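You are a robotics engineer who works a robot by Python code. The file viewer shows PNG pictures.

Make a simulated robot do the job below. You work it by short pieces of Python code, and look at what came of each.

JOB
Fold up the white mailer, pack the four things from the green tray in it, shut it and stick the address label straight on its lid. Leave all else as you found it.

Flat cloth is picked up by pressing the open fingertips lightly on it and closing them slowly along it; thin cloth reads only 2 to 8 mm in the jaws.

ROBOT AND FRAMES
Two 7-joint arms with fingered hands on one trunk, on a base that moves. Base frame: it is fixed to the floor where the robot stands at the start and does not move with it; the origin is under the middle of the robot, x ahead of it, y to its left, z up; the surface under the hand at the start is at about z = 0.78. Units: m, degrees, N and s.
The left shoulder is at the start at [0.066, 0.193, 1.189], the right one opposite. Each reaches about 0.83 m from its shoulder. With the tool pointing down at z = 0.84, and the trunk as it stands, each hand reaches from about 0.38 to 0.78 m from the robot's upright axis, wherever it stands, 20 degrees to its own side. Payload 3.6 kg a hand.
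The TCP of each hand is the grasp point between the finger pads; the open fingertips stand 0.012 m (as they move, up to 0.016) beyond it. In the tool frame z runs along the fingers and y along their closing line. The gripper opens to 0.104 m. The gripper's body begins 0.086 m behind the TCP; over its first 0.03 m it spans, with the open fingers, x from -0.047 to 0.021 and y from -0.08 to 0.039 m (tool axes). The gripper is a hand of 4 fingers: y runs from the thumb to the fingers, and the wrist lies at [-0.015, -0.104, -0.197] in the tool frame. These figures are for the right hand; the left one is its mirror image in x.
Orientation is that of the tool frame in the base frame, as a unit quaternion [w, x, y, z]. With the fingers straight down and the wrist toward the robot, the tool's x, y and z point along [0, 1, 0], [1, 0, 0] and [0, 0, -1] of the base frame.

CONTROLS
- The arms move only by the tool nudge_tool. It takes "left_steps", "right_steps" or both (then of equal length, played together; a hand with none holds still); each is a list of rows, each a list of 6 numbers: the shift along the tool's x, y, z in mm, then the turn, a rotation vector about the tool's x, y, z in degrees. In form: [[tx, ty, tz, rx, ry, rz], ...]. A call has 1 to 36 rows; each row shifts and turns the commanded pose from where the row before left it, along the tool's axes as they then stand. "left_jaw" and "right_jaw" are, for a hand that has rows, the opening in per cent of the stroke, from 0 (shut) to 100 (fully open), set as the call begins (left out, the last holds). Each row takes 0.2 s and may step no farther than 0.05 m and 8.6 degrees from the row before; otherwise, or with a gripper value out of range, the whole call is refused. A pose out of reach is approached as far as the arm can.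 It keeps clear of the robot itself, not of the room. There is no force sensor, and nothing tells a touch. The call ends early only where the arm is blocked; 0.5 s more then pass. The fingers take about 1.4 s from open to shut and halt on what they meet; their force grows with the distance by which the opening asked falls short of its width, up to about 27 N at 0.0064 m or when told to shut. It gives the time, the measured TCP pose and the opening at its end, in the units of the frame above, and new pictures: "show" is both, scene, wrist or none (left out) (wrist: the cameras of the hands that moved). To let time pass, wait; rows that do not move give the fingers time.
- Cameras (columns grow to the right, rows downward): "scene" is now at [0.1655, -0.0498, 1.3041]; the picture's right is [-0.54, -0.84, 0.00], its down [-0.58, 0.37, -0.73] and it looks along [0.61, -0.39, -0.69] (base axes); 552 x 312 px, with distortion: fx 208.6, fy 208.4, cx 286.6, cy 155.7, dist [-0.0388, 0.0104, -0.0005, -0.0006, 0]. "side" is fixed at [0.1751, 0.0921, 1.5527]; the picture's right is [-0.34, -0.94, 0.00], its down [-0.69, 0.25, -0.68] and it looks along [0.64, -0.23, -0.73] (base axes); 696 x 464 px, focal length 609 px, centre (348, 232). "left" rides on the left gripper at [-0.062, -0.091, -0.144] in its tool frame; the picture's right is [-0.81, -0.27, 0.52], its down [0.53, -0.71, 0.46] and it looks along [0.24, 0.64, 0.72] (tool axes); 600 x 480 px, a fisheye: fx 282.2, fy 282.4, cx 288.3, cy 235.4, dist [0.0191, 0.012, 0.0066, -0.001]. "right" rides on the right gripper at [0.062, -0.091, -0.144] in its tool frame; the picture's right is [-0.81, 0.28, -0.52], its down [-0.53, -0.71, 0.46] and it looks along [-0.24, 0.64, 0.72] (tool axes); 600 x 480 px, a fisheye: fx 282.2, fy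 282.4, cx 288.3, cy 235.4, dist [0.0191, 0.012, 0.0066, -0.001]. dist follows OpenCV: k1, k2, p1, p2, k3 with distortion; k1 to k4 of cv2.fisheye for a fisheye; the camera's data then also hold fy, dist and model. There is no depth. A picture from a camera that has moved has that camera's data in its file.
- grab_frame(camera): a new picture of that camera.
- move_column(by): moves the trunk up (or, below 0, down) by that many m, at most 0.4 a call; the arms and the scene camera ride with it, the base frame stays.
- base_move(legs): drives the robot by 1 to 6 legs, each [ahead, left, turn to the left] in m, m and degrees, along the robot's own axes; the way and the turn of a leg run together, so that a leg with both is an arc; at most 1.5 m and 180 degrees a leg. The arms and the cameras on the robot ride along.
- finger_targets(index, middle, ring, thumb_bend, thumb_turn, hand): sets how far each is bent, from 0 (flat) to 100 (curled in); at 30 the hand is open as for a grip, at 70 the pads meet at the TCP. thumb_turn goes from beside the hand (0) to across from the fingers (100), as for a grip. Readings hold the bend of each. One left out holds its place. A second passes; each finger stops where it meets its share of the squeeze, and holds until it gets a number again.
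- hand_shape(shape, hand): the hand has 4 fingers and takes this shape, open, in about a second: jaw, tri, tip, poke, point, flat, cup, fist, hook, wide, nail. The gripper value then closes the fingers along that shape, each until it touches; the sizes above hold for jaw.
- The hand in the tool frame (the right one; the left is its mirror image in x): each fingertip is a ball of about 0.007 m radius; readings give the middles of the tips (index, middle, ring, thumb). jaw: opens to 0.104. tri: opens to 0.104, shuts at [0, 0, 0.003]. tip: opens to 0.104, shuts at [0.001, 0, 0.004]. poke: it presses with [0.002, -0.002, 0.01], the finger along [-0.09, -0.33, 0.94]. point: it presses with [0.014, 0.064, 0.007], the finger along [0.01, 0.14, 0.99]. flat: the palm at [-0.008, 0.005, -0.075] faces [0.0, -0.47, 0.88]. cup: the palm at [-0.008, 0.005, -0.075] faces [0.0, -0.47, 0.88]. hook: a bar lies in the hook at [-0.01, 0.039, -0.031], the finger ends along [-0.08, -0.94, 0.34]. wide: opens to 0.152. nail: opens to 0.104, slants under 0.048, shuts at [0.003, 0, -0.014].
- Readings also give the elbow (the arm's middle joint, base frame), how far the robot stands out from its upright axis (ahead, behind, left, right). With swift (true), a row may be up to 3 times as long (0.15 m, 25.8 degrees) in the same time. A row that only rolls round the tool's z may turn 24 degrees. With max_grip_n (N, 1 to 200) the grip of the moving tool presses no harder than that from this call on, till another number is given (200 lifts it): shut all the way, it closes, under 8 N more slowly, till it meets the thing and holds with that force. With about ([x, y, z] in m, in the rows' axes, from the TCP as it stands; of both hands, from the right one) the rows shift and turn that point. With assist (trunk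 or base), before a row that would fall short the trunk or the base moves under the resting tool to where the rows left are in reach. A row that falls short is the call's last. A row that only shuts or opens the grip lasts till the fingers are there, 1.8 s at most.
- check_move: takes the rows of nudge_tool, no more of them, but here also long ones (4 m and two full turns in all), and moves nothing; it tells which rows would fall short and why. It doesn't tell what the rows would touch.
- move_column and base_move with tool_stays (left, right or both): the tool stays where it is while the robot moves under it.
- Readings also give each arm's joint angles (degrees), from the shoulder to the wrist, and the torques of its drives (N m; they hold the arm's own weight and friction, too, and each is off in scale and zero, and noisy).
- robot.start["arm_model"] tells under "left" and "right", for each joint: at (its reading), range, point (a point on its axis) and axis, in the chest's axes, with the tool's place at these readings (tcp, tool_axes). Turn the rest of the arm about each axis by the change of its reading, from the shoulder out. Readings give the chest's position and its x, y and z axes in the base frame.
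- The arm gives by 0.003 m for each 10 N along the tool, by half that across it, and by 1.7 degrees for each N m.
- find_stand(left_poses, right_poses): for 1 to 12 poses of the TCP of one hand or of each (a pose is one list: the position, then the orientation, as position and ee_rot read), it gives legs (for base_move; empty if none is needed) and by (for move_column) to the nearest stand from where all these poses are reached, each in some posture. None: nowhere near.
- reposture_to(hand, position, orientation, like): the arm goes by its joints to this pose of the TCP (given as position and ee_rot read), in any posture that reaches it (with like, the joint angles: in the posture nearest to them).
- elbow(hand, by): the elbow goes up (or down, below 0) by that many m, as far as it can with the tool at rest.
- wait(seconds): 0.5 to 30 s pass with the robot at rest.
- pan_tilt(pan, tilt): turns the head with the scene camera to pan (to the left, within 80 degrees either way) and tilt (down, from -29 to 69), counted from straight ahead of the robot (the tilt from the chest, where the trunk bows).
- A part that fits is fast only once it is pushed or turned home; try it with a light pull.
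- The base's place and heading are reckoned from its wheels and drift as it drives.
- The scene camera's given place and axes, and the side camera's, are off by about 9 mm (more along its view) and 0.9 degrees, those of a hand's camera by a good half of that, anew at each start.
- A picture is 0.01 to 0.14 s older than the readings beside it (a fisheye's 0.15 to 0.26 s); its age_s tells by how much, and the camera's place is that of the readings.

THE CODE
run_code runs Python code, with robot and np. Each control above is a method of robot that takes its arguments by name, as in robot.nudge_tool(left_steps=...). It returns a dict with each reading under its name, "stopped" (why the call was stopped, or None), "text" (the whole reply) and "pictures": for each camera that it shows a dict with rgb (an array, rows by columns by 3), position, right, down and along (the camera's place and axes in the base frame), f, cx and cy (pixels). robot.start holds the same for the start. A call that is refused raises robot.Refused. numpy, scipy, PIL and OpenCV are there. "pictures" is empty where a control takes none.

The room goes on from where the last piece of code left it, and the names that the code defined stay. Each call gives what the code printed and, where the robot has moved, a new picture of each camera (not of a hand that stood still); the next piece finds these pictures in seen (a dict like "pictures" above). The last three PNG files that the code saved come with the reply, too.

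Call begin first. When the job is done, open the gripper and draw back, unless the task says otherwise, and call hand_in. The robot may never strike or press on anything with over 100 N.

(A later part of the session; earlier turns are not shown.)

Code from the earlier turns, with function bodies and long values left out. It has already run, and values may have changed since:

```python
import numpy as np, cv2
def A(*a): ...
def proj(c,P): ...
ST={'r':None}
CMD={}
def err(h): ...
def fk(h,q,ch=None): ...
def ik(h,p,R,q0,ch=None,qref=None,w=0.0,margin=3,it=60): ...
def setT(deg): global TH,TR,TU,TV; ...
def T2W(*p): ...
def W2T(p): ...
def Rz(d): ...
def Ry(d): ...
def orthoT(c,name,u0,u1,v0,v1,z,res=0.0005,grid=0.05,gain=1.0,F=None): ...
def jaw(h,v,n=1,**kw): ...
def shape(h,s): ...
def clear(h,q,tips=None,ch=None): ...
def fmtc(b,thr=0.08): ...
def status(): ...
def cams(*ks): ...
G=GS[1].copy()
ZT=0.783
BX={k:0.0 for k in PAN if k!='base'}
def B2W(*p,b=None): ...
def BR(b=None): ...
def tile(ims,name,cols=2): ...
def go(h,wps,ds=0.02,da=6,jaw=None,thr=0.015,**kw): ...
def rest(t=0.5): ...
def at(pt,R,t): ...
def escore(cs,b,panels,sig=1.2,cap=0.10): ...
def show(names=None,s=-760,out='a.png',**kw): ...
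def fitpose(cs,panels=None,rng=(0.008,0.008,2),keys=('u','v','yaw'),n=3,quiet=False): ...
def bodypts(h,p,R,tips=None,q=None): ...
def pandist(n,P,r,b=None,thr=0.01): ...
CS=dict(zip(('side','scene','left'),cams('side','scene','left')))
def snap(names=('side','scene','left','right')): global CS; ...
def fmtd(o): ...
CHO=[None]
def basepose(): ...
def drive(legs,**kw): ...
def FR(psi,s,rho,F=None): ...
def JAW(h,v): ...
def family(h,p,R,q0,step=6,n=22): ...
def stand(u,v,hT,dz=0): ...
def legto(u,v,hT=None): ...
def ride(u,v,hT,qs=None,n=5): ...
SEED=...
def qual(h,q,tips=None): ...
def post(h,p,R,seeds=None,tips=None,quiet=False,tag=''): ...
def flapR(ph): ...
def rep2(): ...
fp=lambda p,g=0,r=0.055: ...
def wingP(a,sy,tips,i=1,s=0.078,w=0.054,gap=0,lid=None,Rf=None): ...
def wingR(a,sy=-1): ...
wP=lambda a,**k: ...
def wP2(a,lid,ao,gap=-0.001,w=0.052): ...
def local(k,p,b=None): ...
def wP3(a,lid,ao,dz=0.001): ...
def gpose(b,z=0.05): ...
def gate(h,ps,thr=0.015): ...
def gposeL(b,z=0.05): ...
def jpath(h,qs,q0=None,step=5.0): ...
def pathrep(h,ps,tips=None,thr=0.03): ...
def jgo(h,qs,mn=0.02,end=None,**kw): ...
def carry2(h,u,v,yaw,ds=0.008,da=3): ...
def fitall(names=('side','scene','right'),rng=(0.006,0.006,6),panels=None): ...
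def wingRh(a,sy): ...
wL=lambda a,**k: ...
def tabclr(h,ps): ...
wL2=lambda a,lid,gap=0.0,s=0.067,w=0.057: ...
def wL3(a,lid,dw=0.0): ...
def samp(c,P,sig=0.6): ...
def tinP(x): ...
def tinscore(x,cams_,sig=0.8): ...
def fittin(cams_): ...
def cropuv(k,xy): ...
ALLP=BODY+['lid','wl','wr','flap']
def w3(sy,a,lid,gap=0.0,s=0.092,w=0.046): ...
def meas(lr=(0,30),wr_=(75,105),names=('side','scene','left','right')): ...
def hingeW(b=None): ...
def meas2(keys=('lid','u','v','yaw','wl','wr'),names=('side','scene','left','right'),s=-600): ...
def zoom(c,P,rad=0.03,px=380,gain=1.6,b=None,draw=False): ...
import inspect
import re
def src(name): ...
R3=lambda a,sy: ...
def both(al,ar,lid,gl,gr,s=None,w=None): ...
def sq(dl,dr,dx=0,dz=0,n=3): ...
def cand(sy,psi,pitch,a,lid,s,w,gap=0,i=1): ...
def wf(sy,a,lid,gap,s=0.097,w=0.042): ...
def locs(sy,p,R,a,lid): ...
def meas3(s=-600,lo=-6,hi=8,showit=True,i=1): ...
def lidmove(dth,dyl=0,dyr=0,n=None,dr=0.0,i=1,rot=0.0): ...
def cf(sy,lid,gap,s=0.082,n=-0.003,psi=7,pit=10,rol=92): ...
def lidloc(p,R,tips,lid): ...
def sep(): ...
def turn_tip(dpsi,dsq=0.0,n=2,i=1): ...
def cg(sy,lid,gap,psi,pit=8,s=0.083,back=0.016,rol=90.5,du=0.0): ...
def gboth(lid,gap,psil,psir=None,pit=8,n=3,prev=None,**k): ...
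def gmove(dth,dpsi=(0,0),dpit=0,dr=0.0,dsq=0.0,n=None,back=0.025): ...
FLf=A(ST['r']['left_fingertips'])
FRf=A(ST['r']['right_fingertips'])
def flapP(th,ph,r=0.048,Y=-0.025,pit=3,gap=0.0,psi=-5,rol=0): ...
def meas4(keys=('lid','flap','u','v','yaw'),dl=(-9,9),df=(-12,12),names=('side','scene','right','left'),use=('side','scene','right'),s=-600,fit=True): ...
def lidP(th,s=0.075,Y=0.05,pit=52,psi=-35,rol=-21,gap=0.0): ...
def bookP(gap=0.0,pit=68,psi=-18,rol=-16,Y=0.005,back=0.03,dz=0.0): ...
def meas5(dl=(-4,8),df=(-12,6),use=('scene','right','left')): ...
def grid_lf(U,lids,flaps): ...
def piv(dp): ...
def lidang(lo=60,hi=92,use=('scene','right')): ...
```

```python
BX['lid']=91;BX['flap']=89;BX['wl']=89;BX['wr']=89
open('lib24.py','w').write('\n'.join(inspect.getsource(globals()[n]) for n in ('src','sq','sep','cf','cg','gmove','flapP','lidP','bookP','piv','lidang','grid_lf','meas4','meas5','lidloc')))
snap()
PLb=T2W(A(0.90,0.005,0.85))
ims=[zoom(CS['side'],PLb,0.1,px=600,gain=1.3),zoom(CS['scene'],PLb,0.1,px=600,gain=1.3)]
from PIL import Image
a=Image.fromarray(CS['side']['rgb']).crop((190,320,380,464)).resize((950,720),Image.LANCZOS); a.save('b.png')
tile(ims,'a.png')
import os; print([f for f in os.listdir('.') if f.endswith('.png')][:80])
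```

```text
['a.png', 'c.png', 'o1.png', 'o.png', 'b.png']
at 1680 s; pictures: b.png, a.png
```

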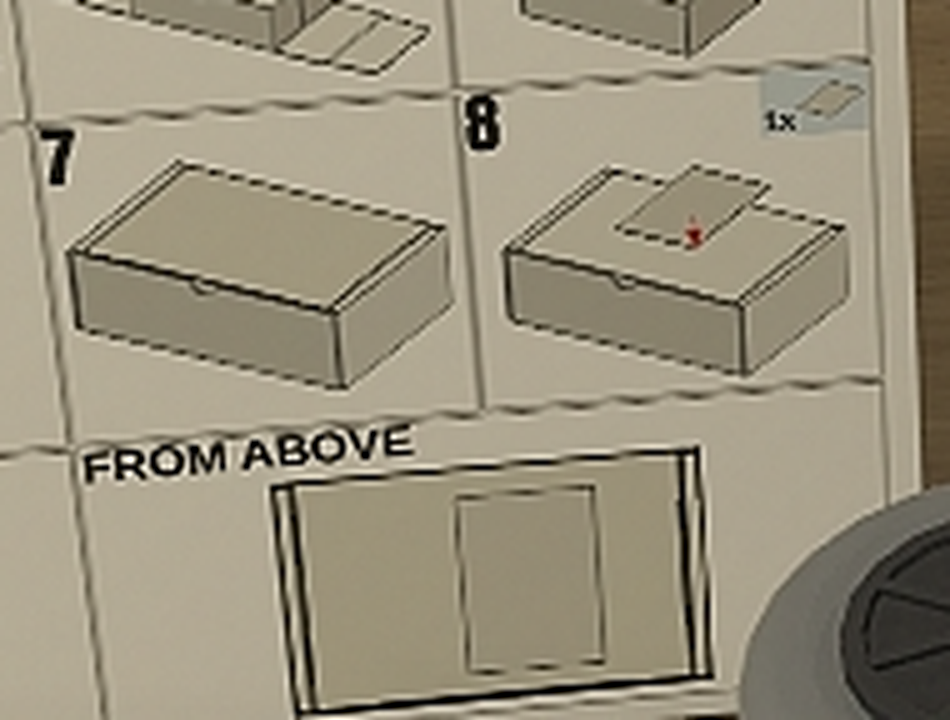

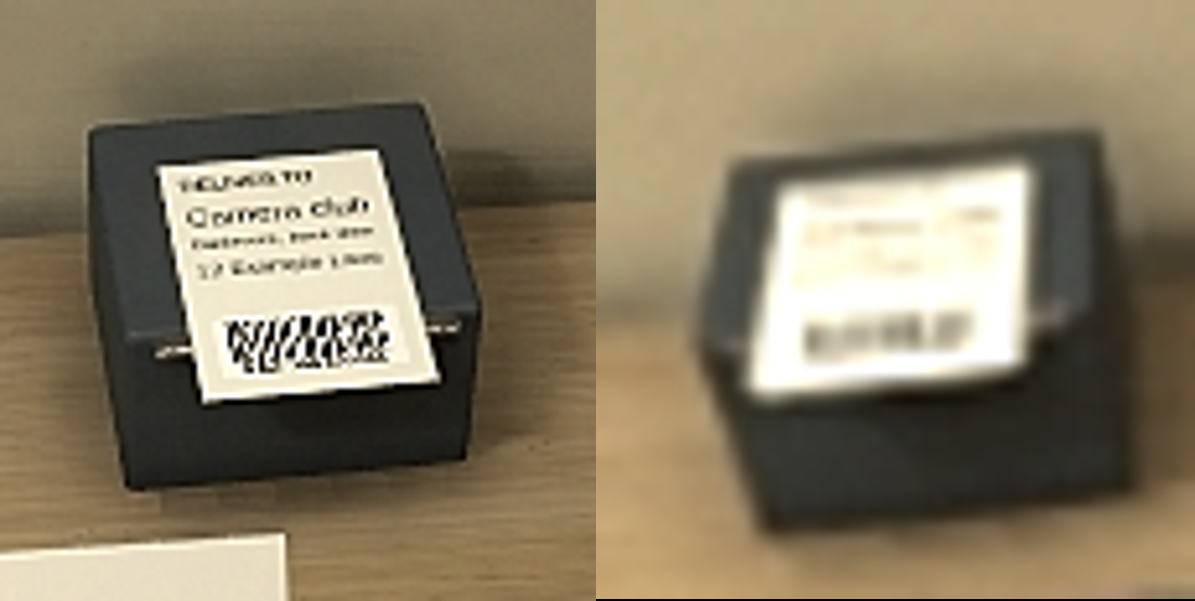

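```python
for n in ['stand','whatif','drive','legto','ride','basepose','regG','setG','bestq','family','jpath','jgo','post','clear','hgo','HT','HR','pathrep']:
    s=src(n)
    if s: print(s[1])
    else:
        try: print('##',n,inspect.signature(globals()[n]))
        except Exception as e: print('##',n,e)
```

```text
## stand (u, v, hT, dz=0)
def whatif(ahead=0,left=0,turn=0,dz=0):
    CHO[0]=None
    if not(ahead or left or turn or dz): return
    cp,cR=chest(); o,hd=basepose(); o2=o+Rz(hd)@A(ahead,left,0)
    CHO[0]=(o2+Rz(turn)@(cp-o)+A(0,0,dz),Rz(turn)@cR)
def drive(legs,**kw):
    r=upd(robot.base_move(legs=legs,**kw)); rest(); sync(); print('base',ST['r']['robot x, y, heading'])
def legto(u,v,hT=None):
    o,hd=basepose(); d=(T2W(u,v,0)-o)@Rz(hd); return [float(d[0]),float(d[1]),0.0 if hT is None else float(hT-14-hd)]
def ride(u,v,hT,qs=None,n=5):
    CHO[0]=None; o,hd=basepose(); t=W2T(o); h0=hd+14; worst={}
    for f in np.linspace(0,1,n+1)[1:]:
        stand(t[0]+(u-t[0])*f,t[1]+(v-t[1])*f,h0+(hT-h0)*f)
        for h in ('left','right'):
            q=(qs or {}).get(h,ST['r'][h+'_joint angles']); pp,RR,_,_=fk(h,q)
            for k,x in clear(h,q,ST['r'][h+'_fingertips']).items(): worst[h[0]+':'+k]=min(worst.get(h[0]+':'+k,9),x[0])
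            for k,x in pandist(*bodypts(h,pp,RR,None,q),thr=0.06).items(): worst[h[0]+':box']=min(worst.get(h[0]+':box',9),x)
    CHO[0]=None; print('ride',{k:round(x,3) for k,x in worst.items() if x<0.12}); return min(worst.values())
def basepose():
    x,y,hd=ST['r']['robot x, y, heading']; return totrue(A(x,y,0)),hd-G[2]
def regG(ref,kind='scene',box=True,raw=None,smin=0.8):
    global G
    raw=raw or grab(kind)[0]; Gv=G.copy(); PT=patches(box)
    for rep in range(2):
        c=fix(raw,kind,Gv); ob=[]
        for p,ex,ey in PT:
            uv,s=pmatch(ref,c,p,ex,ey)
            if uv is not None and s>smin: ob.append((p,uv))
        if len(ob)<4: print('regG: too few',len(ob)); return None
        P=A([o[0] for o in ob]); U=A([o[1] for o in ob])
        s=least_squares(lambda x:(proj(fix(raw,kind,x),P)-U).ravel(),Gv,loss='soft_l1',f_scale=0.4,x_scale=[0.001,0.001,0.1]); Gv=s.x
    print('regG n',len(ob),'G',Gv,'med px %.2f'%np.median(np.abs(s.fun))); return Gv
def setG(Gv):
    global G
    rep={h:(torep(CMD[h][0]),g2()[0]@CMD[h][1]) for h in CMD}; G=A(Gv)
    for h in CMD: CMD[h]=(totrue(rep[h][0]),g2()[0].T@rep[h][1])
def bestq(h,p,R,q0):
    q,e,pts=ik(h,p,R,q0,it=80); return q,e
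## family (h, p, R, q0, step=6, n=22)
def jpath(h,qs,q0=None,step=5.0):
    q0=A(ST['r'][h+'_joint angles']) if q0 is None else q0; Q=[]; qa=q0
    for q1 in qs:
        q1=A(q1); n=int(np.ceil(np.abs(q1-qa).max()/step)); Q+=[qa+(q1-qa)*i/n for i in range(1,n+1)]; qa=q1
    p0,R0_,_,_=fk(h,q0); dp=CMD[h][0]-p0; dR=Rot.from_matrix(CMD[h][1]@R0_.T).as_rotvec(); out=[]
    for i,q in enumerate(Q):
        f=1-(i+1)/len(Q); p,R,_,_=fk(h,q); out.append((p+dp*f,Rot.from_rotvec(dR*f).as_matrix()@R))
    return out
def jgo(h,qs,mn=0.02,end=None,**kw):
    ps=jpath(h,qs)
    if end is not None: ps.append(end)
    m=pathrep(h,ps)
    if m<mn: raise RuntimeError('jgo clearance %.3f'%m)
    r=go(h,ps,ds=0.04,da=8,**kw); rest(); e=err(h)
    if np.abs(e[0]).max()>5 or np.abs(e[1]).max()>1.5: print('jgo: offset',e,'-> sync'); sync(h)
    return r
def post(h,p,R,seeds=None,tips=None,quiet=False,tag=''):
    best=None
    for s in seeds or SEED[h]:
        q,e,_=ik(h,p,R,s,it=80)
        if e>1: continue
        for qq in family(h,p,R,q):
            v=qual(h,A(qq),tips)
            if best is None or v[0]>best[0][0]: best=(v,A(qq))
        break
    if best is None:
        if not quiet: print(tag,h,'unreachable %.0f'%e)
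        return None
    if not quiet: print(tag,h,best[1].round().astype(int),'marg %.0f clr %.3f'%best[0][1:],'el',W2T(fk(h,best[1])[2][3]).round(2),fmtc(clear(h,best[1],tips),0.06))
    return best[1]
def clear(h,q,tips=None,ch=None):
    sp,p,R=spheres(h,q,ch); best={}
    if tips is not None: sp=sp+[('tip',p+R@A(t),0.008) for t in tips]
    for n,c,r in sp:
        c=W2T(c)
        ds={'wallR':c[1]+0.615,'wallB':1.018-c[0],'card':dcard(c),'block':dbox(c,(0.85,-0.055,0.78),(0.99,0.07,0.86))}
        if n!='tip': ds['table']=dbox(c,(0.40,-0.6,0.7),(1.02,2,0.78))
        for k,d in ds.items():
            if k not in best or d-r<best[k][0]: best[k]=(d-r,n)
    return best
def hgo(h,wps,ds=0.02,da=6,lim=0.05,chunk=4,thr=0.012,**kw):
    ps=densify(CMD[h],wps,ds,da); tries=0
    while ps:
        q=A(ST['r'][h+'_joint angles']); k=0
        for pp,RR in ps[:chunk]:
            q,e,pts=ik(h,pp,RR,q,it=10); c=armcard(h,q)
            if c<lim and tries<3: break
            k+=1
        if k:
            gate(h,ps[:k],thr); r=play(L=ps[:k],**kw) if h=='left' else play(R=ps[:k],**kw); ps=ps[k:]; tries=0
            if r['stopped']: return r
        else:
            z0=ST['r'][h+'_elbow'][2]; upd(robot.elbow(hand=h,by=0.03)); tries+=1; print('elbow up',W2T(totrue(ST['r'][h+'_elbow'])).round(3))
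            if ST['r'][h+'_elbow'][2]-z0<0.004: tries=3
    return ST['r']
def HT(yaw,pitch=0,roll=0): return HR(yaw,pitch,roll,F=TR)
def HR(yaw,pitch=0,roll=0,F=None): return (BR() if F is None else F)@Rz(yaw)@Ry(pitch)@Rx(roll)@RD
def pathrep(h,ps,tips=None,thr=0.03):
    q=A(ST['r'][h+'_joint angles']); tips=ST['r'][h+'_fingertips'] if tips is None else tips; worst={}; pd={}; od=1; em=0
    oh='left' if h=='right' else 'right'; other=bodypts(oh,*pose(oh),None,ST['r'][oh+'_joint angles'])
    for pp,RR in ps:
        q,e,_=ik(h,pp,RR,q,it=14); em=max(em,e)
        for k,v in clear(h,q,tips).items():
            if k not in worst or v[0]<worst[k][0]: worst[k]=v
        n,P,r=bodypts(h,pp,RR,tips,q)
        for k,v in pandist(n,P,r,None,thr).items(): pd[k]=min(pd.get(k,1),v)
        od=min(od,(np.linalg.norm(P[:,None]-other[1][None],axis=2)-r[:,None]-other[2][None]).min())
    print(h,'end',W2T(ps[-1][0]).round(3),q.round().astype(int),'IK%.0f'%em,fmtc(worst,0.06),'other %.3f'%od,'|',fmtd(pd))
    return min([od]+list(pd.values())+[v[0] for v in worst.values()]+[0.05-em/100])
at 1680 s; pictures: none, as the robot has not moved
```

```python
def LR(F,up,tilt,psi=0):
    # F: label frame columns a,b,n
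    B0=np.array([[0,0,1],[-1,0,0],[0,-1,0]]).astype(float) if up else np.array([[0,0,1],[1,0,0],[0,1,0]]).astype(float)
    return F@Ry(tilt)@Rz(psi)@B0
print(np.linalg.det(LR(np.eye(3),True,0)),np.linalg.det(LR(np.eye(3),False,0)))
print(SEED['right'],JAW)
Pp=T2W(A(0.862,0.005,0.854))
seeds=[A(45,17,6,89,100,-61,90),A(60,30,-40,70,20,-70,160),A(60,30,-30,70,120,-60,60),A(30,20,-10,90,-50,-30,60),A(70,30,-50,60,-100,70,-90)]
for st in ((0.17,-0.12,0,0),(0.2,-0.08,0,0),(0.17,-0.12,0,-0.08)):
    stand(*st); print('stand',st)
    for up,tilt,psi in ((True,5,0),(True,5,20),(False,35,15),(False,45,15)):
        R=LR(TR,up,tilt,psi); q=post('right',Pp,R,seeds=seeds if up else seeds[3:4]+seeds,tag=str((up,tilt,psi)))
        if q is not None: print('     box',fmtd(pandist(*bodypts('right',Pp,R,None,q),thr=0.05)))
CHO[0]=None
Pq=B2W(A(-0.035,-0.012,0.078+0.06))
for up,tilt,psi in ((True,35,0),(True,35,20),(False,35,15)):
    R=LR(BR(),up,tilt,psi); q=post('right',Pq,R,seeds=seeds if up else seeds[3:4]+seeds,tag='place'+str((up,tilt,psi)))
    if q is not None: print('     box',fmtd(pandist(*bodypts('right',Pq,R,None,q),thr=0.05)))
print(ST['r']['trunk travel left (down, up)'],ST['r']['stands out'])
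```

```text
1.0 1.0
[array([ 40.,  20., -20.,  90.,   0.,   0.,   0.]), array([ 30.,  40., -40., 100.,  60., -30.,   0.]), array([ 20.,  20., -20.,  90., -60.,  30.,   0.])] <function JAW at 0x7fcd3e878ae0>
stand (0.17, -0.12, 0, 0)
(True, 5, 0) right [  88  -20  -90   30   19  -51 -103] marg 3 clr 0.044 el [ 0.49 -0.18  1.07] card:0.044(fore) block:0.049(palm) table:0.037(palm)
     box middle_tip/table:-37 middle/table:-30 ring_tip/table:-28 index_tip/table:-26 ring/table:-23 index/table:-22
(True, 5, 20) right [  98   -5 -111   52 -145   36   77] marg 18 clr 0.047 el [ 0.53 -0.26  1.1 ] block:0.047(palm) table:0.037(palm)
     box middle_tip/table:-37 middle/table:-30 ring_tip/table:-27 index_tip/table:-27 index/table:-22 ring/table:-22
(False, 35, 15) right [ 78  -6 -90  41 -58 -49 136] marg 17 clr 0.041 el [ 0.48 -0.25  1.01] block:0.041(palm) table:0.045(fore)
     box fore/lid:-18 fore/tl:-17 fore/wl:-16 fore/il:-14 fore/sl:-14 fore/ebl:-13 fore/b:-9 fore/efl:14
(False, 45, 15) right [ 80  -2 -88  50 -40 -45 121] marg 21 clr 0.042 el [ 0.49 -0.27  1.02] block:0.042(palm)
     box fore/lid:10 fore/tl:11 fore/wl:12 fore/b:13 fore/il:14 fore/sl:15 fore/ebl:15 fore/efl:43
stand (0.2, -0.08, 0, 0)
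(True, 5, 0) right [ 87  -4 -91  59  15 -63 -96] marg 19 clr 0.049 el [ 0.54 -0.22  1.05] block:0.049(palm) table:0.037(palm)
     box middle_tip/table:-37 middle/table:-30 ring_tip/table:-28 index_tip/table:-26 ring/table:-23 index/table:-22
(True, 5, 20) right [ 112   -1 -132   71 -151   35  107] marg 13 clr 0.047 el [ 0.57 -0.24  1.16] block:0.047(palm) table:0.037(palm)
     box middle_tip/table:-37 middle/table:-30 ring_tip/table:-27 index_tip/table:-27 index/table:-22 ring/table:-22
(False, 35, 15) right [ 62   3 -64  62 -74 -41 119] marg 26 clr 0.041 el [ 0.46 -0.26  0.95] block:0.041(palm) table:0.042(fore)
     box fore/lid:-39 fore/tl:-37 fore/wl:-37 fore/il:-35 fore/sl:-34 fore/ebl:-33 fore/b:-21 fore/efl:-8
(False, 45, 15) right [ 59   2 -53  68 -53 -35  94] marg 25 clr 0.042 el [ 0.45 -0.26  0.95] block:0.042(palm)
     box fore/lid:-16 fore/tl:-15 fore/wl:-14 fore/il:-12 fore/sl:-12 fore/ebl:-11 fore/b:-5 fore/efl:7
stand (0.17, -0.12, 0, -0.08)
(True, 5, 0) right [ 103  -10  -90   55   26  -67 -101] marg 13 clr 0.049 el [ 0.53 -0.23  1.02] block:0.049(palm) table:0.037(palm)
     box middle_tip/table:-37 middle/table:-30 ring_tip/table:-28 index_tip/table:-26 ring/table:-23 index/table:-22
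(True, 5, 20) right [ 116    1 -110   69 -139   45   80] marg 24 clr 0.047 el [ 0.56 -0.29  1.08] block:0.047(palm) table:0.037(palm)
     box middle_tip/table:-37 middle/table:-30 ring_tip/table:-27 index_tip/table:-27 index/table:-22 ring/table:-22
(False, 35, 15) right [ 89   4 -87  67 -42 -55 115] marg 27 clr 0.041 el [ 0.51 -0.3   0.95] block:0.041(palm) table:0.044(fore)
     box fore/lid:-38 fore/wl:-34 fore/tl:-33 fore/il:-32 fore/b:-31 fore/ebl:-29 fore/sl:-28 fore/efl:3
(False, 45, 15) right [ 81   2 -67  71 -34 -48  91] marg 25 clr 0.042 el [ 0.49 -0.3   0.92] block:0.042(palm) table:0.056(fore)
     box fore/lid:-26 fore/tl:-20 fore/wl:-20 fore/il:-18 fore/b:-16 fore/ebl:-16 fore/sl:-16 upper/lid:-1
place(True, 35, 0) right [ 128   21 -122   95  -97   53   63] marg 25 clr 0.090 el [ 0.28 -0.47  1.25] 
     box index_tip/f:21 ring_tip/f:22 middle_tip/f:23 middle/f:24 ring/f:26 index/f:27 index_tip/flap:33 ring_tip/flap:33
place(True, 35, 20) right [  77   25  -49   93 -121   88   19] marg 27 clr 0.070 el [ 0.22 -0.48  1.03] 
     box index_tip/f:17 index/f:21 middle_tip/f:25 middle/f:25 index_tip/flap:28 thumb_tip/f:30 ring_tip/f:30 index_tip/lid:31
place(False, 35, 15) right [ 34  17 -23 103  25 -10   3] marg 40 clr 0.125 el [ 0.06 -0.43  0.91] 
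     box 
[-0.431, 0.106] [0.722, 0.26, 0.315, 0.288]
at 1680 s; pictures: none, as the robot has not moved
```

```python
SP=(0.19,-0.10,0)
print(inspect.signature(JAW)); 
try: print(JAW('right',0.03))
except Exception as e: print(e)
JT=A([[0.006,0.022,0.005],[-0.011,0.022,0.005],[-0.027,0.023,0.001],[0,-0.023,0.004]])
stand(*SP)
Rpk=LR(TR,True,5,12)
sd=[A(98,-5,-111,52,-145,36,77)]
qpk=post('right',Pp,Rpk,seeds=sd,tips=JT,tag='pick')
Ph=T2W(A(0.74,-0.06,0.97))
for qq in family('right',Ph,Rpk,ik('right',Ph,Rpk,qpk,it=80)[0])[::2]:
    print(np.round(qq).astype(int),W2T(fk('right',qq)[2][3]).round(2),fmtc(clear('right',qq,JT),0.08))
pl_,Rl_=at(T2W(A(0.43,0.45,0.92)),FR(55,15,-30,F=TR),FLf[1])
qlp=post('left',pl_,Rl_,seeds=[A(20,30,10,110,-20,-30,100)],tips=FLf,tag='park')
CHO[0]=None
```

```text
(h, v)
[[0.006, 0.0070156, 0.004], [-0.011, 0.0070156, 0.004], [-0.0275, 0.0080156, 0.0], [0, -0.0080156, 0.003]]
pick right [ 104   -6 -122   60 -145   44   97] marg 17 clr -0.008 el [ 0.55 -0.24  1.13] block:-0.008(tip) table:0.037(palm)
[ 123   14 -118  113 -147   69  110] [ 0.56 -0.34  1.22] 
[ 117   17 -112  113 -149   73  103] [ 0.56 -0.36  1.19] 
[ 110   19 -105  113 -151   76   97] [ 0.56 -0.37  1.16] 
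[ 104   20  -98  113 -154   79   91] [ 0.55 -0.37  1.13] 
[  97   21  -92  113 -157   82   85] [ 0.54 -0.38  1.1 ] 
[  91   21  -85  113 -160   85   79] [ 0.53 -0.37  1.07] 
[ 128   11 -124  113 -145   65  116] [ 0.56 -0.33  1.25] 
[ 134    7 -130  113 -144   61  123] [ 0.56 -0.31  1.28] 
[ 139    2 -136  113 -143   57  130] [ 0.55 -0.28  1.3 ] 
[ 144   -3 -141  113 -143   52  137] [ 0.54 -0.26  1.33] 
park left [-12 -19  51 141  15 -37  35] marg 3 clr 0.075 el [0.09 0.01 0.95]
at 1680 s; pictures: none, as the robot has not moved
```

```python
stand(*SP)
for q in ([10,25,10,90,0,-10,90],[0,30,20,90,0,-10,90],[-10,25,15,100,0,-20,90],[0,20,0,60,0,0,90],[-5,35,30,95,0,-15,90],[0,15,0,35,0,0,90]):
    p,R,pts,_=fk('left',A(q)); print(q,'tip',W2T(p+R@FLf[1]).round(2),'wr',W2T(pts[5]).round(2),'el',W2T(pts[3]).round(2),fmtc(clear('left',A(q),FLf),0.2))
qB=post('right',Pp,Rpk,seeds=[A(87,-4,-91,59,15,-63,-96)],tips=JT,tag='pickB')
for Ph in (T2W(A(0.76,-0.05,0.95)),):
  for qq in sorted(family('right',Ph,Rpk,ik('right',Ph,Rpk,qB,it=80)[0]),key=lambda q:q[0])[::3]:
    print(np.round(qq).astype(int),W2T(fk('right',qq)[2][3]).round(2),fmtc(clear('right',qq,JT),0.08))
CHO[0]=None
```

```text
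[10, 25, 10, 90, 0, -10, 90] tip [0.72 0.4  0.78] wr [0.48 0.29 0.84] el [0.21 0.23 0.92] card:-0.039(fore) table:-0.010(palm)
[0, 30, 20, 90, 0, -10, 90] tip [0.64 0.51 0.79] wr [0.42 0.36 0.85] el [0.17 0.26 0.95] card:-0.023(wrist) table:0.000(palm)
[-10, 25, 15, 100, 0, -20, 90] tip [0.58 0.43 0.71] wr [0.37 0.29 0.83] el [0.12 0.23 0.96] card:-0.017(palm) table:-0.035(palm)
[0, 20, 0, 60, 0, 0, 90] tip [0.47 0.36 0.48] wr [0.3  0.26 0.68] el [0.16 0.2  0.92] card:0.113(cam) table:0.007(cam)
[-5, 35, 30, 95, 0, -15, 90] tip [0.62 0.58 0.88] wr [0.41 0.41 0.91] el [0.15 0.29 0.97] card:-0.024(palm) table:0.075(palm)
[0, 15, 0, 35, 0, 0, 90] tip [0.23 0.36 0.39] wr [0.17 0.24 0.63] el [0.15 0.17 0.91] table:0.155(cam)
pickB right [  88   -1  -92   60   19  -52 -105] marg 22 clr -0.008 el [ 0.53 -0.26  1.06] block:-0.008(tip) table:0.037(palm)
[  41  -16  -29  107  -18  -80 -167] [ 0.36 -0.19  0.92] 
[  46   -7  -36  107  -12  -83 -156] [ 0.39 -0.24  0.92] 
[  53    1  -44  107   -6  -85 -145] [ 0.42 -0.28  0.93] 
[  60    7  -53  107    0  -86 -135] [ 0.45 -0.31  0.95] 
[  69   12  -62  107    6  -85 -124] [ 0.48 -0.33  0.98] 
[  77   16  -72  107   12  -83 -114] [ 0.5  -0.35  1.02] 
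[  87   18  -82  107   17  -81 -105] [ 0.52 -0.36  1.06] 
[ 96  18 -93 107  22 -78 -96] [ 0.54 -0.36  1.1 ] 
[ 106   17 -103  107   27  -74  -86] [ 0.55 -0.36  1.14] 
[ 115   14 -114  107   30  -69  -77] [ 0.56 -0.34  1.18] 
[ 124   10 -123  107   33  -63  -67] [ 0.56 -0.32  1.23] 
[ 132    4 -132  107   36  -57  -57] [ 0.56 -0.29  1.27] 
[ 138   -4 -141  107   36  -51  -46] [ 0.55 -0.25  1.3 ]
at 1680 s; pictures: none, as the robot has not moved
```

```python
QL=[[84,30,-70,115,20,-72,90],[45,38,-40,130,10,-55,100],[-5,32,-5,120,0,-25,95],[-25,28,10,90,0,-15,90],[-12,22,10,45,0,-12,90]]
ps=jpath('left',QL); print(pathrep('left',ps)); 
for q in QL:
    p,R,pts,_=fk('left',A(q)); print(q,'tip',W2T(p+R@FLf[1]).round(2),'wr',W2T(pts[5]).round(2),'el',W2T(pts[3]).round(2))
QR=[[25,8,-20,125,-40,-40,50],[70,14,-60,115,-10,-70,-30],[92,17,-88,107,19,-80,-100]]
ps=jpath('right',QR); print(pathrep('right',ps))
for q in QR:
    p,R,pts,_=fk('right',A(q)); print(q,'tip',W2T(p+R@FRf[1]).round(2),'wr',W2T(pts[5]).round(2),'el',W2T(pts[3]).round(2))
```

```text
left end [-0.034  0.347  0.472] [ -7  39 -38  45 -29 -18 165] IK0 card:-0.002(tip) table:0.027(palm) other 0.120 | ring_tip/table:-95 middle_tip/table:-82 middle/table:-77 index_tip/table:-63 index/table:-58 ring/table:-49 thumb_tip/table:-3
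-0.09450465140985342
[84, 30, -70, 115, 20, -72, 90] tip [ 0.6  -0.23  1.01] wr [ 0.36 -0.14  1.12] el [0.31 0.14 1.06]
[45, 38, -40, 130, 10, -55, 100] tip [ 0.55 -0.14  0.98] wr [ 0.31 -0.04  1.06] el [0.18 0.2  0.96]
[-5, 32, -5, 120, 0, -25, 95] tip [0.47 0.09 0.79] wr [0.22 0.1  0.9 ] el [-0.04  0.22  0.96]
[-25, 28, 10, 90, 0, -15, 90] tip [0.23 0.36 0.59] wr [0.06 0.25 0.78] el [-0.12  0.22  1.  ]
[-12, 22, 10, 45, 0, -12, 90] tip [-0.02  0.46  0.47] wr [-0.05  0.29  0.69] el [-0.09  0.18  0.95]
right end [ 0.527 -0.153  0.958] [100  17 -96 107  23 -77 -92] IK0  other -0.085 | middle/lid:-7 middle/wl:-7 middle_tip/wl:-6 index_tip/lid:-6 middle_tip/il:-4 middle_tip/tl:-3 middle/il:-3 middle_tip/sl:-2
-0.08524292500035456
[25, 8, -20, 125, -40, -40, 50] tip [ 0.53 -0.36  1.09] wr [ 0.27 -0.3   1.01] el [ 0.02 -0.38  0.89]
[70, 14, -60, 115, -10, -70, -30] tip [ 0.56 -0.06  1.05] wr [ 0.32 -0.18  1.11] el [ 0.21 -0.42  0.99]
[92, 17, -88, 107, 19, -80, -100] tip [ 0.5  -0.14  0.85] wr [ 0.34 -0.16  1.08] el [ 0.27 -0.44  1.08]
at 1680 s; pictures: none, as the robot has not moved
```

```python
QL=[[84,30,-70,115,20,-72,90],[45,38,-40,132,10,-55,100],[8,35,-15,138,0,-30,95],[-25,35,12,136,0,-20,90],[-30,30,25,95,0,-15,90],[-12,22,15,48,0,-12,90]]
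ps=jpath('left',QL); m=pathrep('left',ps); print(m)
for q in QL:
    p,R,pts,_=fk('left',A(q)); print(q,'tip',W2T(p+R@FLf[1]).round(2),'wr',W2T(pts[5]).round(2),'el',W2T(pts[3]).round(2),fmtc(clear('left',A(q),FLf),0.1))
```

```text
left end [0.    0.369 0.485] [-10  38 -26  48 -30 -18 161] IK0 card:0.051(tip) other 0.120 | middle_tip/table:3
0.0028390618217053023
[84, 30, -70, 115, 20, -72, 90] tip [ 0.6  -0.23  1.01] wr [ 0.36 -0.14  1.12] el [0.31 0.14 1.06] 
[45, 38, -40, 132, 10, -55, 100] tip [ 0.54 -0.15  0.99] wr [ 0.3  -0.04  1.06] el [0.18 0.2  0.96] 
[8, 35, -15, 138, 0, -30, 95] tip [ 0.49 -0.05  0.98] wr [0.23 0.03 1.  ] el [0.02 0.22 0.94] 
[-25, 35, 12, 136, 0, -20, 90] tip [0.43 0.13 0.9 ] wr [0.16 0.14 0.96] el [-0.1   0.25  1.02] card:0.072(tip)
[-30, 30, 25, 95, 0, -15, 90] tip [0.26 0.46 0.69] wr [0.08 0.32 0.84] el [-0.13  0.23  1.03] 
[-12, 22, 15, 48, 0, -12, 90] tip [0.01 0.48 0.48] wr [-0.03  0.31  0.7 ] el [-0.09  0.19  0.95]
at 1680 s; pictures: none, as the robot has not moved
```

```python
QL=[[84,30,-70,115,20,-72,90],[45,38,-40,132,10,-55,100],[5,35,-15,138,0,-30,95],[-32,35,16,137,0,-20,90],[-36,32,32,100,0,-15,90],[-12,22,15,48,0,-12,90]]
ps=jpath('left',QL); m=pathrep('left',ps); print(m)
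r=jgo('left',QL[:3]); status()
r=jgo('left',QL[3:]); status()
```

```text
left end [0.    0.369 0.485] [-10  38 -25  48 -30 -17 160] IK0 card:0.056(tip) other 0.120 | 
0.04995364368848897
left end [ 0.389 -0.107  0.946] [ 24  59 -42 138 -33 -39 144] IK0  other 0.120 | 
left T [ 0.387  -0.1089  0.9465] q [ 25  59 -44 138 -34 -40 145] el [0.104 0.295 1.018] err [-2.  -1.4  0. ] [-0.1 -0.1 -0. ] w 0.0 
right T [ 0.3955 -0.3772  0.794 ] q [  2   6  -8 113 -53 -17  57] el [-0.103 -0.356  0.904] err [-0.5 -0.6  0.2] [ 0.1 -0.1 -0. ] w 0.0961 table:0.075(palm)
left end [0.001 0.37  0.484] [-10  38 -25  48 -30 -17 160] IK0 card:0.055(tip) other 0.256 | 
left T [-0.0002  0.3707  0.4844] q [-12  32  -8  48 -26 -14 140] el [-0.071  0.223  0.969] err [-1.1  0.4  0.1] [ 0.4 -0.1 -0.1] w 0.0 
right T [ 0.3954 -0.3772  0.794 ] q [  2   6  -8 113 -53 -17  57] el [-0.103 -0.356  0.904] err [-0.6 -0.6  0.2] [ 0.1 -0.1 -0. ] w 0.0961 table:0.075(palm)
at 1695 s; pictures: scene, left, side
```

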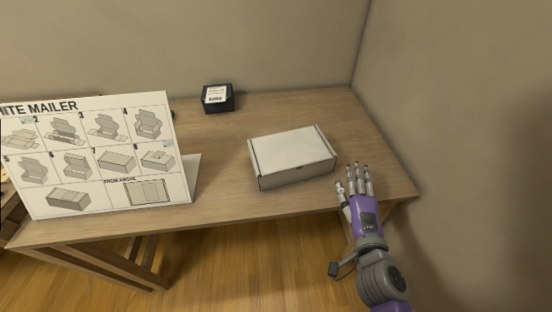

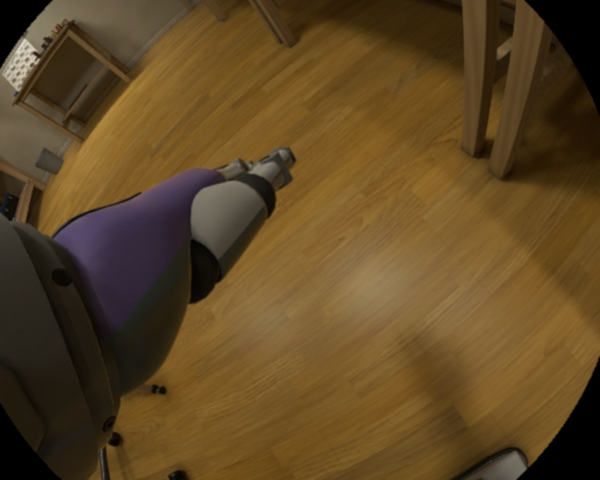

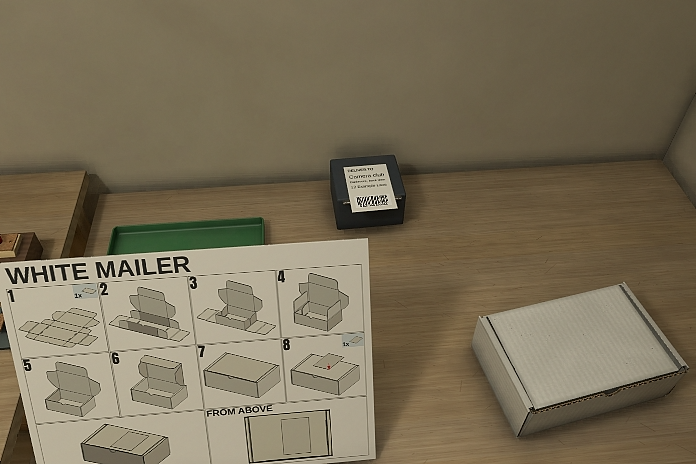

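```python
snap(('side','scene','right')); BX['f']=87
VIS=[k for k in ALLP if k not in('wl','wr','flap','il','ir','efl','efr','ebl','ebr')]
fitpose([CS['side'],CS['scene'],CS['right']],VIS,rng=(0.006,0.006,1.5),keys=('u','v','yaw','f','lid'))
show(s=-600,only=VIS)
r=go('right',[(CMD['right'][0]+A(0,0,0.10),None)],ds=0.025); rest()
shape('right','jaw'); jaw('right',30,n=6); rest(); print(ST['r']['right_fingertips'],ST['r']['right_width']); status()
QR=[[35,10,-25,122,-35,-45,45],[72,14,-62,115,-10,-70,-30],[100,17,-92,107,19,-74,-93]]
ps=jpath('right',QR); print(pathrep('right',ps))
p,R,pts,_=fk('right',A(QR[-1])); print(W2T(p),(TR.T@R).round(2),(TR.T@Rpk).round(2))
```

```text
pose {'u': 0.5616, 'v': -0.2408, 'yaw': 9.33, 'f': 94.04, 'lid': 91.56}
Traceback (most recent call last):
  File "code308", line 4, in <module>
    show(s=-600,only=VIS)
    ~~~~^^^^^^^^^^^^^^^^^
TypeError: 'bool' object is not callable
at 1695 s; pictures: none, as the robot has not moved
```

```python
names=set()
for i in ['']+list(range(2,24)):
    names|=set(re.findall(r'^def (\w+)\(',open(f'lib{i}.py').read(),flags=re.M))
print([n for n in names if not callable(globals().get(n))])
s=src('up'); print(s)
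if s: exec(s[1])
else:
    for i in ['']+list(range(2,24)):
        for l in open(f'lib{i}.py').read().split('\n'):
            if re.search(r'\bup\s*=|def up',l): print(i,l)
```

```text
['up']
('', 'def up(img,name,box=None,s=3,grid=0):\n    im=Image.fromarray(img); \n    if box is None: box=(0,0,im.width,im.height)\n    im=im.crop(box)\n    im=im.resize((int(im.width*s),int(im.height*s)),Image.BICUBIC)\n    if grid:\n        d=ImageDraw.Draw(im)\n        for u in range((box[0]//grid+1)*grid,box[2],grid):\n            x=(u+.5-box[0])*s; d.line([x,0,x,8],fill=(255,255,0)); d.text((x+2,8),str(u),fill=(255,255,0))\n            for v in range((box[1]//grid+1)*grid,box[3],grid):\n                y=(v+.5-box[1])*s; d.ellipse([x-1,y-1,x+1,y+1],fill=(255,0,0))\n        for v in range((box[1]//grid+1)*grid,box[3],grid):\n            y=(v+.5-box[1])*s; d.line([0,y,8,y],fill=(255,255,0)); d.text((10,y-4),str(v),fill=(255,255,0))\n    if name: im.save(name)\n    return im')
at 1695 s; pictures: none, as the robot has not moved
```

```python
BX['f']=87; BX['u']=0.565; BX['yaw']=8.5
for k in ('side','scene','right'):
    sc=sorted(((escore([CS[k]],{**BX,'u':u,'v':v,'yaw':y},VIS,1.2),u,v,y) for u in np.arange(0.558,0.572,0.002) for v in np.arange(-0.247,-0.234,0.002) for y in np.arange(6.5,11,0.7)),reverse=True); print(k,np.round(sc[:2],4).tolist())
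fitpose([CS['side'],CS['scene'],CS['right']],VIS,rng=None,keys=('u','v','yaw'))
show(s=-600,only=VIS)
orthoT(CS['side'],'o1.png',0.46,0.67,-0.39,-0.10,ZT+0.076,res=0.0003,grid=0.02,gain=1.2);
```

```text
side [[480.5053, 0.568, -0.241, 9.3], [473.1573, 0.566, -0.241, 8.6]]
scene [[481.4524, 0.56, -0.241, 9.3], [479.076, 0.56, -0.241, 8.6]]
right [[185.0171, 0.56, -0.239, 10.7], [183.1449, 0.558, -0.239, 10.7]]
pose {'u': 0.5673, 'v': -0.2408, 'yaw': 9.4}
at 1695 s; pictures: a.png, o1.png
```

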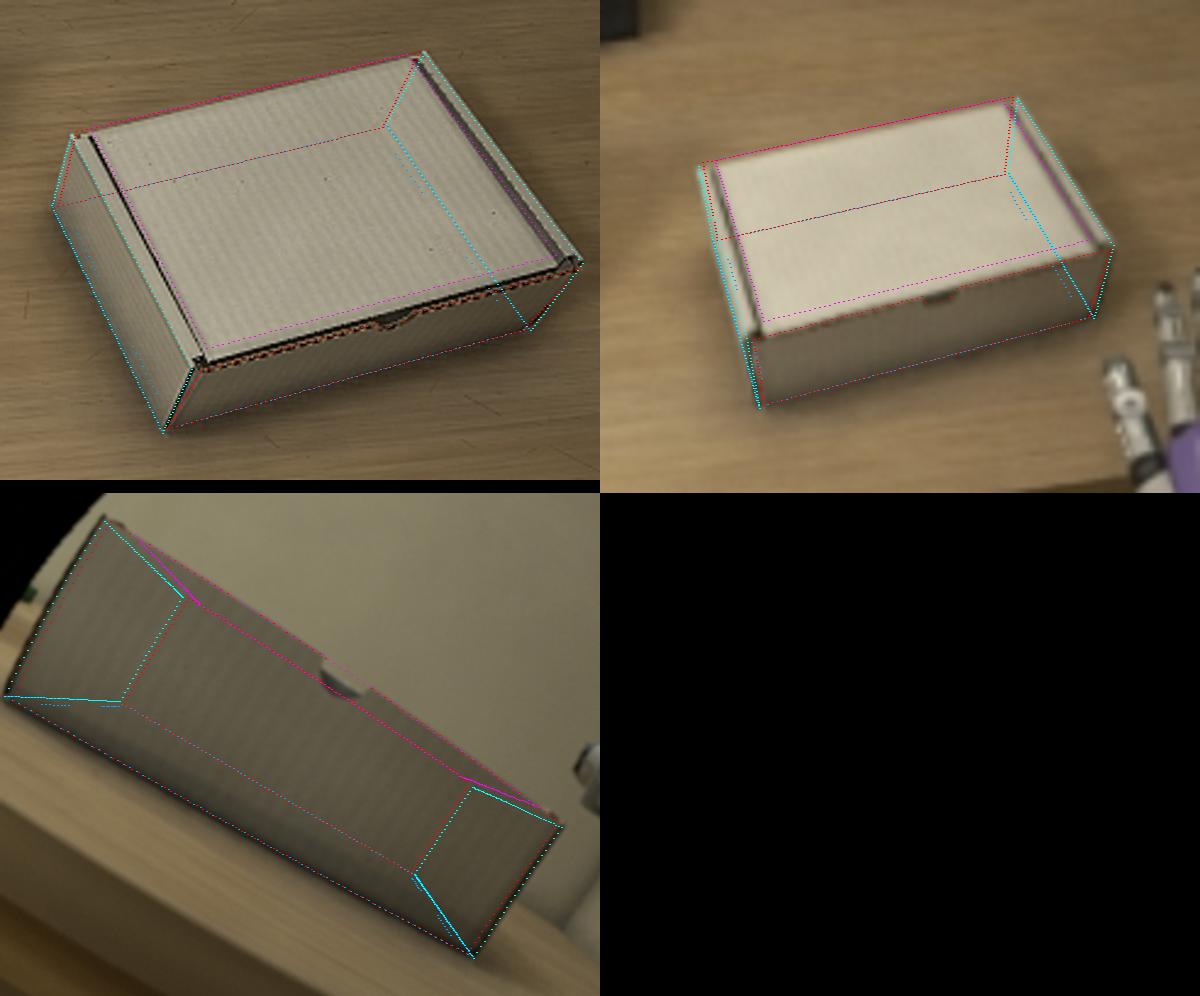

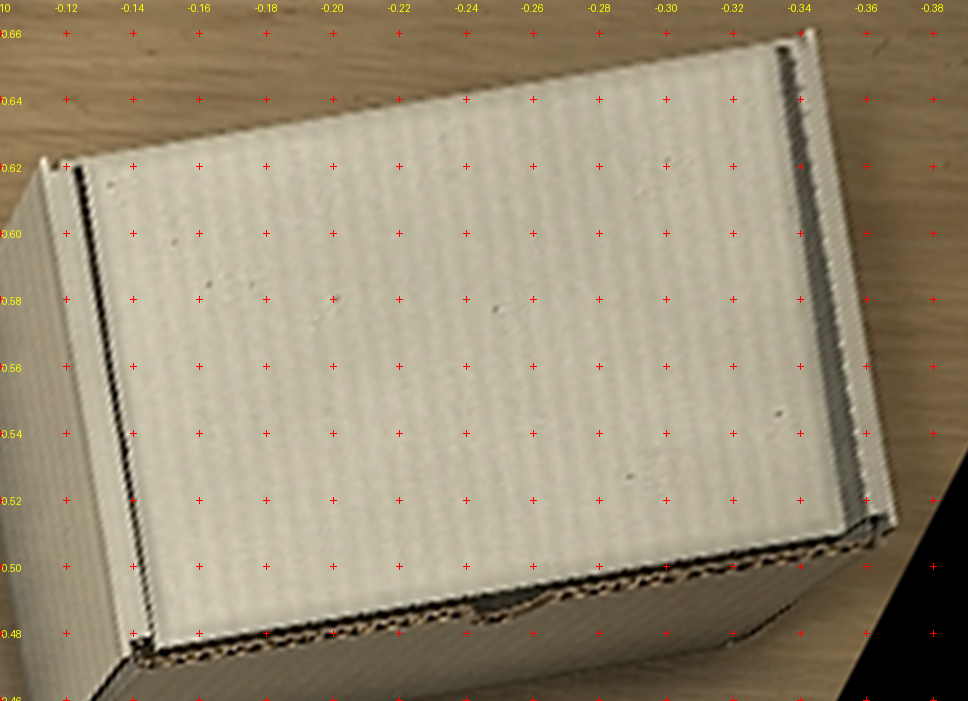

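```python
BX['u']=0.566; BX['yaw']=9.4; BX['lid']=91
r=go('right',[(CMD['right'][0]+A(0,0,0.10),None)],ds=0.025); rest()
shape('right','jaw'); jaw('right',30,n=6); rest(); print(ST['r']['right_fingertips'],ST['r']['right_width']); status()
QR=[[35,10,-25,122,-35,-45,45],[72,14,-62,115,-10,-70,-30],[100,17,-92,107,19,-74,-93]]
ps=jpath('right',QR); print(pathrep('right',ps))
p,R,pts,_=fk('right',A(QR[-1])); print(W2T(p),(TR.T@R).round(2),(TR.T@Rpk).round(2))
```

```text
[[0.006, 0.0228, 0.0037], [-0.0107, 0.0228, 0.0044], [-0.0277, 0.0229, 0.0002], [-0.0003, -0.023, 0.0036]] 0.0323
left T [-0.0005  0.3695  0.4843] q [-12  32  -8  48 -26 -14 140] el [-0.071  0.223  0.969] err [-1.4 -0.8 -0. ] [ 0.4 -0.1 -0.1] w 0.0 
right T [ 0.3959 -0.377   0.8924] q [  6  19 -14 132 -34 -39  45] el [-0.088 -0.421  0.91 ] err [-0.1 -0.4 -1.4] [ 0.1 -0.1 -0. ] w 0.0323 
right end [ 0.546 -0.138  1.003] [104  17 -96 107  20 -73 -89] IK0  other 0.333 | 
0.04999401911403307
[ 0.546  -0.1377  1.0028] [[ 0.13  0.04  0.99]
 [-0.99  0.09  0.13]
 [-0.08 -1.    0.05]] [[ 0.21 -0.09  0.97]
 [-0.98  0.    0.21]
 [-0.02 -1.   -0.09]]
at 1701 s; pictures: scene, right, side
```

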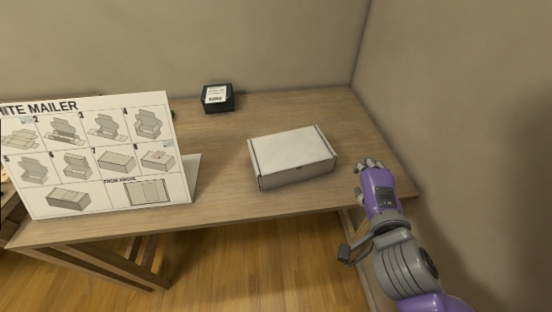

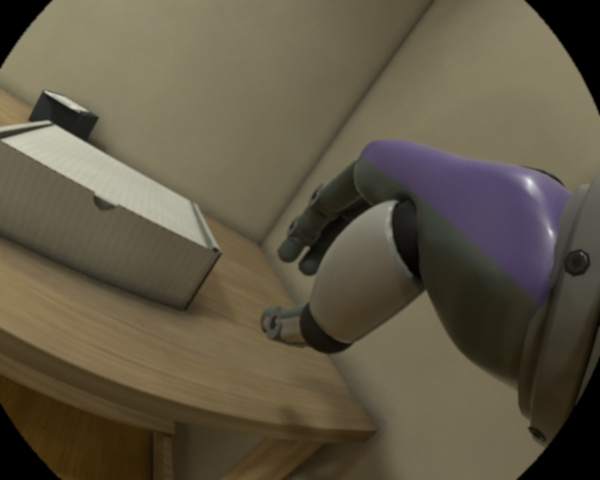

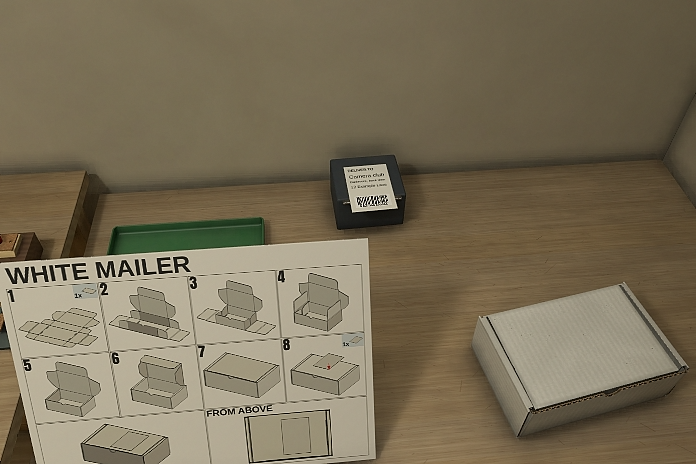

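```python
r=jgo('right',QR[:1]); status()
r=jgo('right',QR[1:2]); status()
r=jgo('right',QR[2:]); status()
print(ride(*SP), legto(*SP))
```

```text
right end [ 0.52  -0.301  1.019] [ 34   7 -23 122 -34 -43  41] IK0  other 0.372 | 
left T [-0.0005  0.3695  0.4843] q [-12  32  -8  47 -26 -14 140] el [-0.072  0.22   0.97 ] err [-1.4 -0.8 -0. ] [ 0.4 -0.1 -0.1] w 0.0 
right T [ 0.5213 -0.3059  1.0202] q [ 35  12 -26 122 -36 -45  47] el [ 0.07  -0.397  0.902] err [ 1.5 -4.5  0.8] [ 0.2 -0.2 -0.2] w 0.0323 
right end [ 0.533 -0.155  1.049] [ 78  17 -68 115  -9 -71 -23] IK0  other 0.341 | 
left T [-0.0004  0.3695  0.4843] q [-13  32  -8  48 -25 -14 140] el [-0.072  0.222  0.97 ] err [-1.3 -0.8 -0. ] [ 0.4 -0.1 -0.1] w 0.0 
right T [ 0.5317 -0.1561  1.0493] q [ 77  16 -67 115  -8 -72 -24] el [ 0.236 -0.435  1.019] err [-0.8 -1.5 -0.1] [-0.1  0.2 -0.2] w 0.0323 
right end [ 0.548 -0.138  1.002] [105  17 -98 107  21 -72 -88] IK0  other 0.336 | 
left T [-0.0004  0.3695  0.4843] q [-12  33 -11  48 -27 -15 144] el [-0.067  0.225  0.97 ] err [-1.3 -0.8 -0. ] [ 0.4 -0.1 -0.1] w 0.0 
right T [ 0.5479 -0.1382  1.0017] q [106  17 -98 107  21 -72 -87] el [ 0.288 -0.437  1.144] err [ 0.1  0.2 -0.2] [ 0.1  0.1 -0.2] w 0.0323 
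ride {'r:card': np.float64(0.07)}
0.07036094241064089 [0.2239388357902328, 0.07137590105366541, 7.602903457942556]
at 1711 s; pictures: scene, right, side
```

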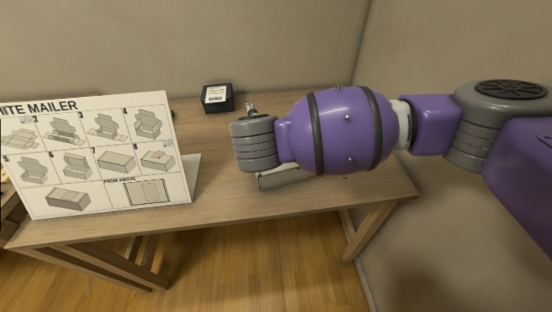

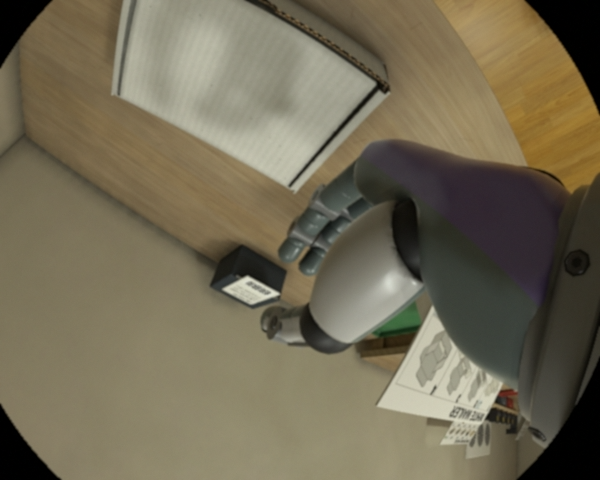

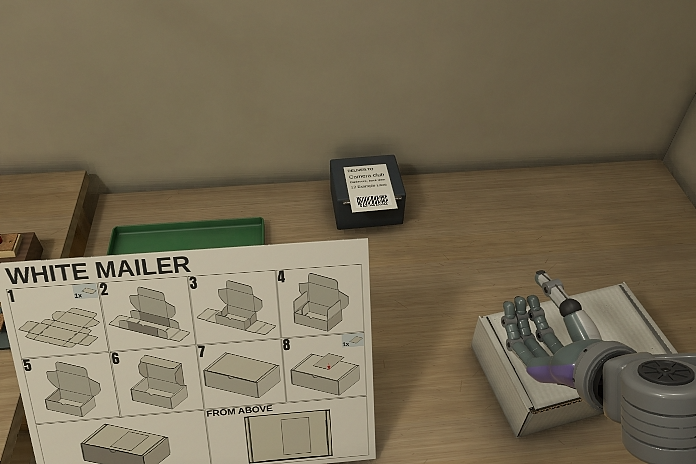

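```python
REF=cams('scene')[0]; REFR=cams('right')[0]; G_old=G.copy(); base_old=ST['r']['robot x, y, heading']
drive([legto(*SP)]); print(ST['r']['stopped']); status(); print(W2T(basepose()[0]),basepose()[1]+14)
snap(('side','scene','right'))
LC=np.array([T2W(A(*p)) for p in ((0.853,-0.033,0.8545),(0.854,0.043,0.851),(0.962,0.047,0.858),(0.968,-0.030,0.8555))])
ims=[]
for k in ('side','right'):
    ims.append(zoom(CS[k],LC.mean(0),0.1,px=600,gain=1.1)); print(k,proj(CS[k],LC).round(1).tolist())
tile(ims,'a.png')
```

```text
base [0.1569, -0.1155, -15.0]
None
left T [0.1542 0.4269 0.4834] q [-13  33 -11  48 -27 -15 144] el [0.104 0.278 0.972] err [0. 0. 0.] [0. 0. 0.] w 0.0 
right T [ 0.7639 -0.0071  1.0026] q [106  17 -98 107  21 -72 -87] el [ 0.545 -0.339  1.143] err [0. 0. 0.] [0. 0. 0.] w 0.0323 card:0.055(wrist)
[ 0.1805 -0.0809  0.    ] -0.3029034579425556
side [[396.7, 208.7], [351.4, 213.0], [342.5, 167.8], [384.8, 163.9]]
right [[243.8, 164.5], [291.2, 204.8], [238.8, 236.7], [195.3, 205.2]]
at 1714 s; pictures: scene, right, left, side, a.png
```

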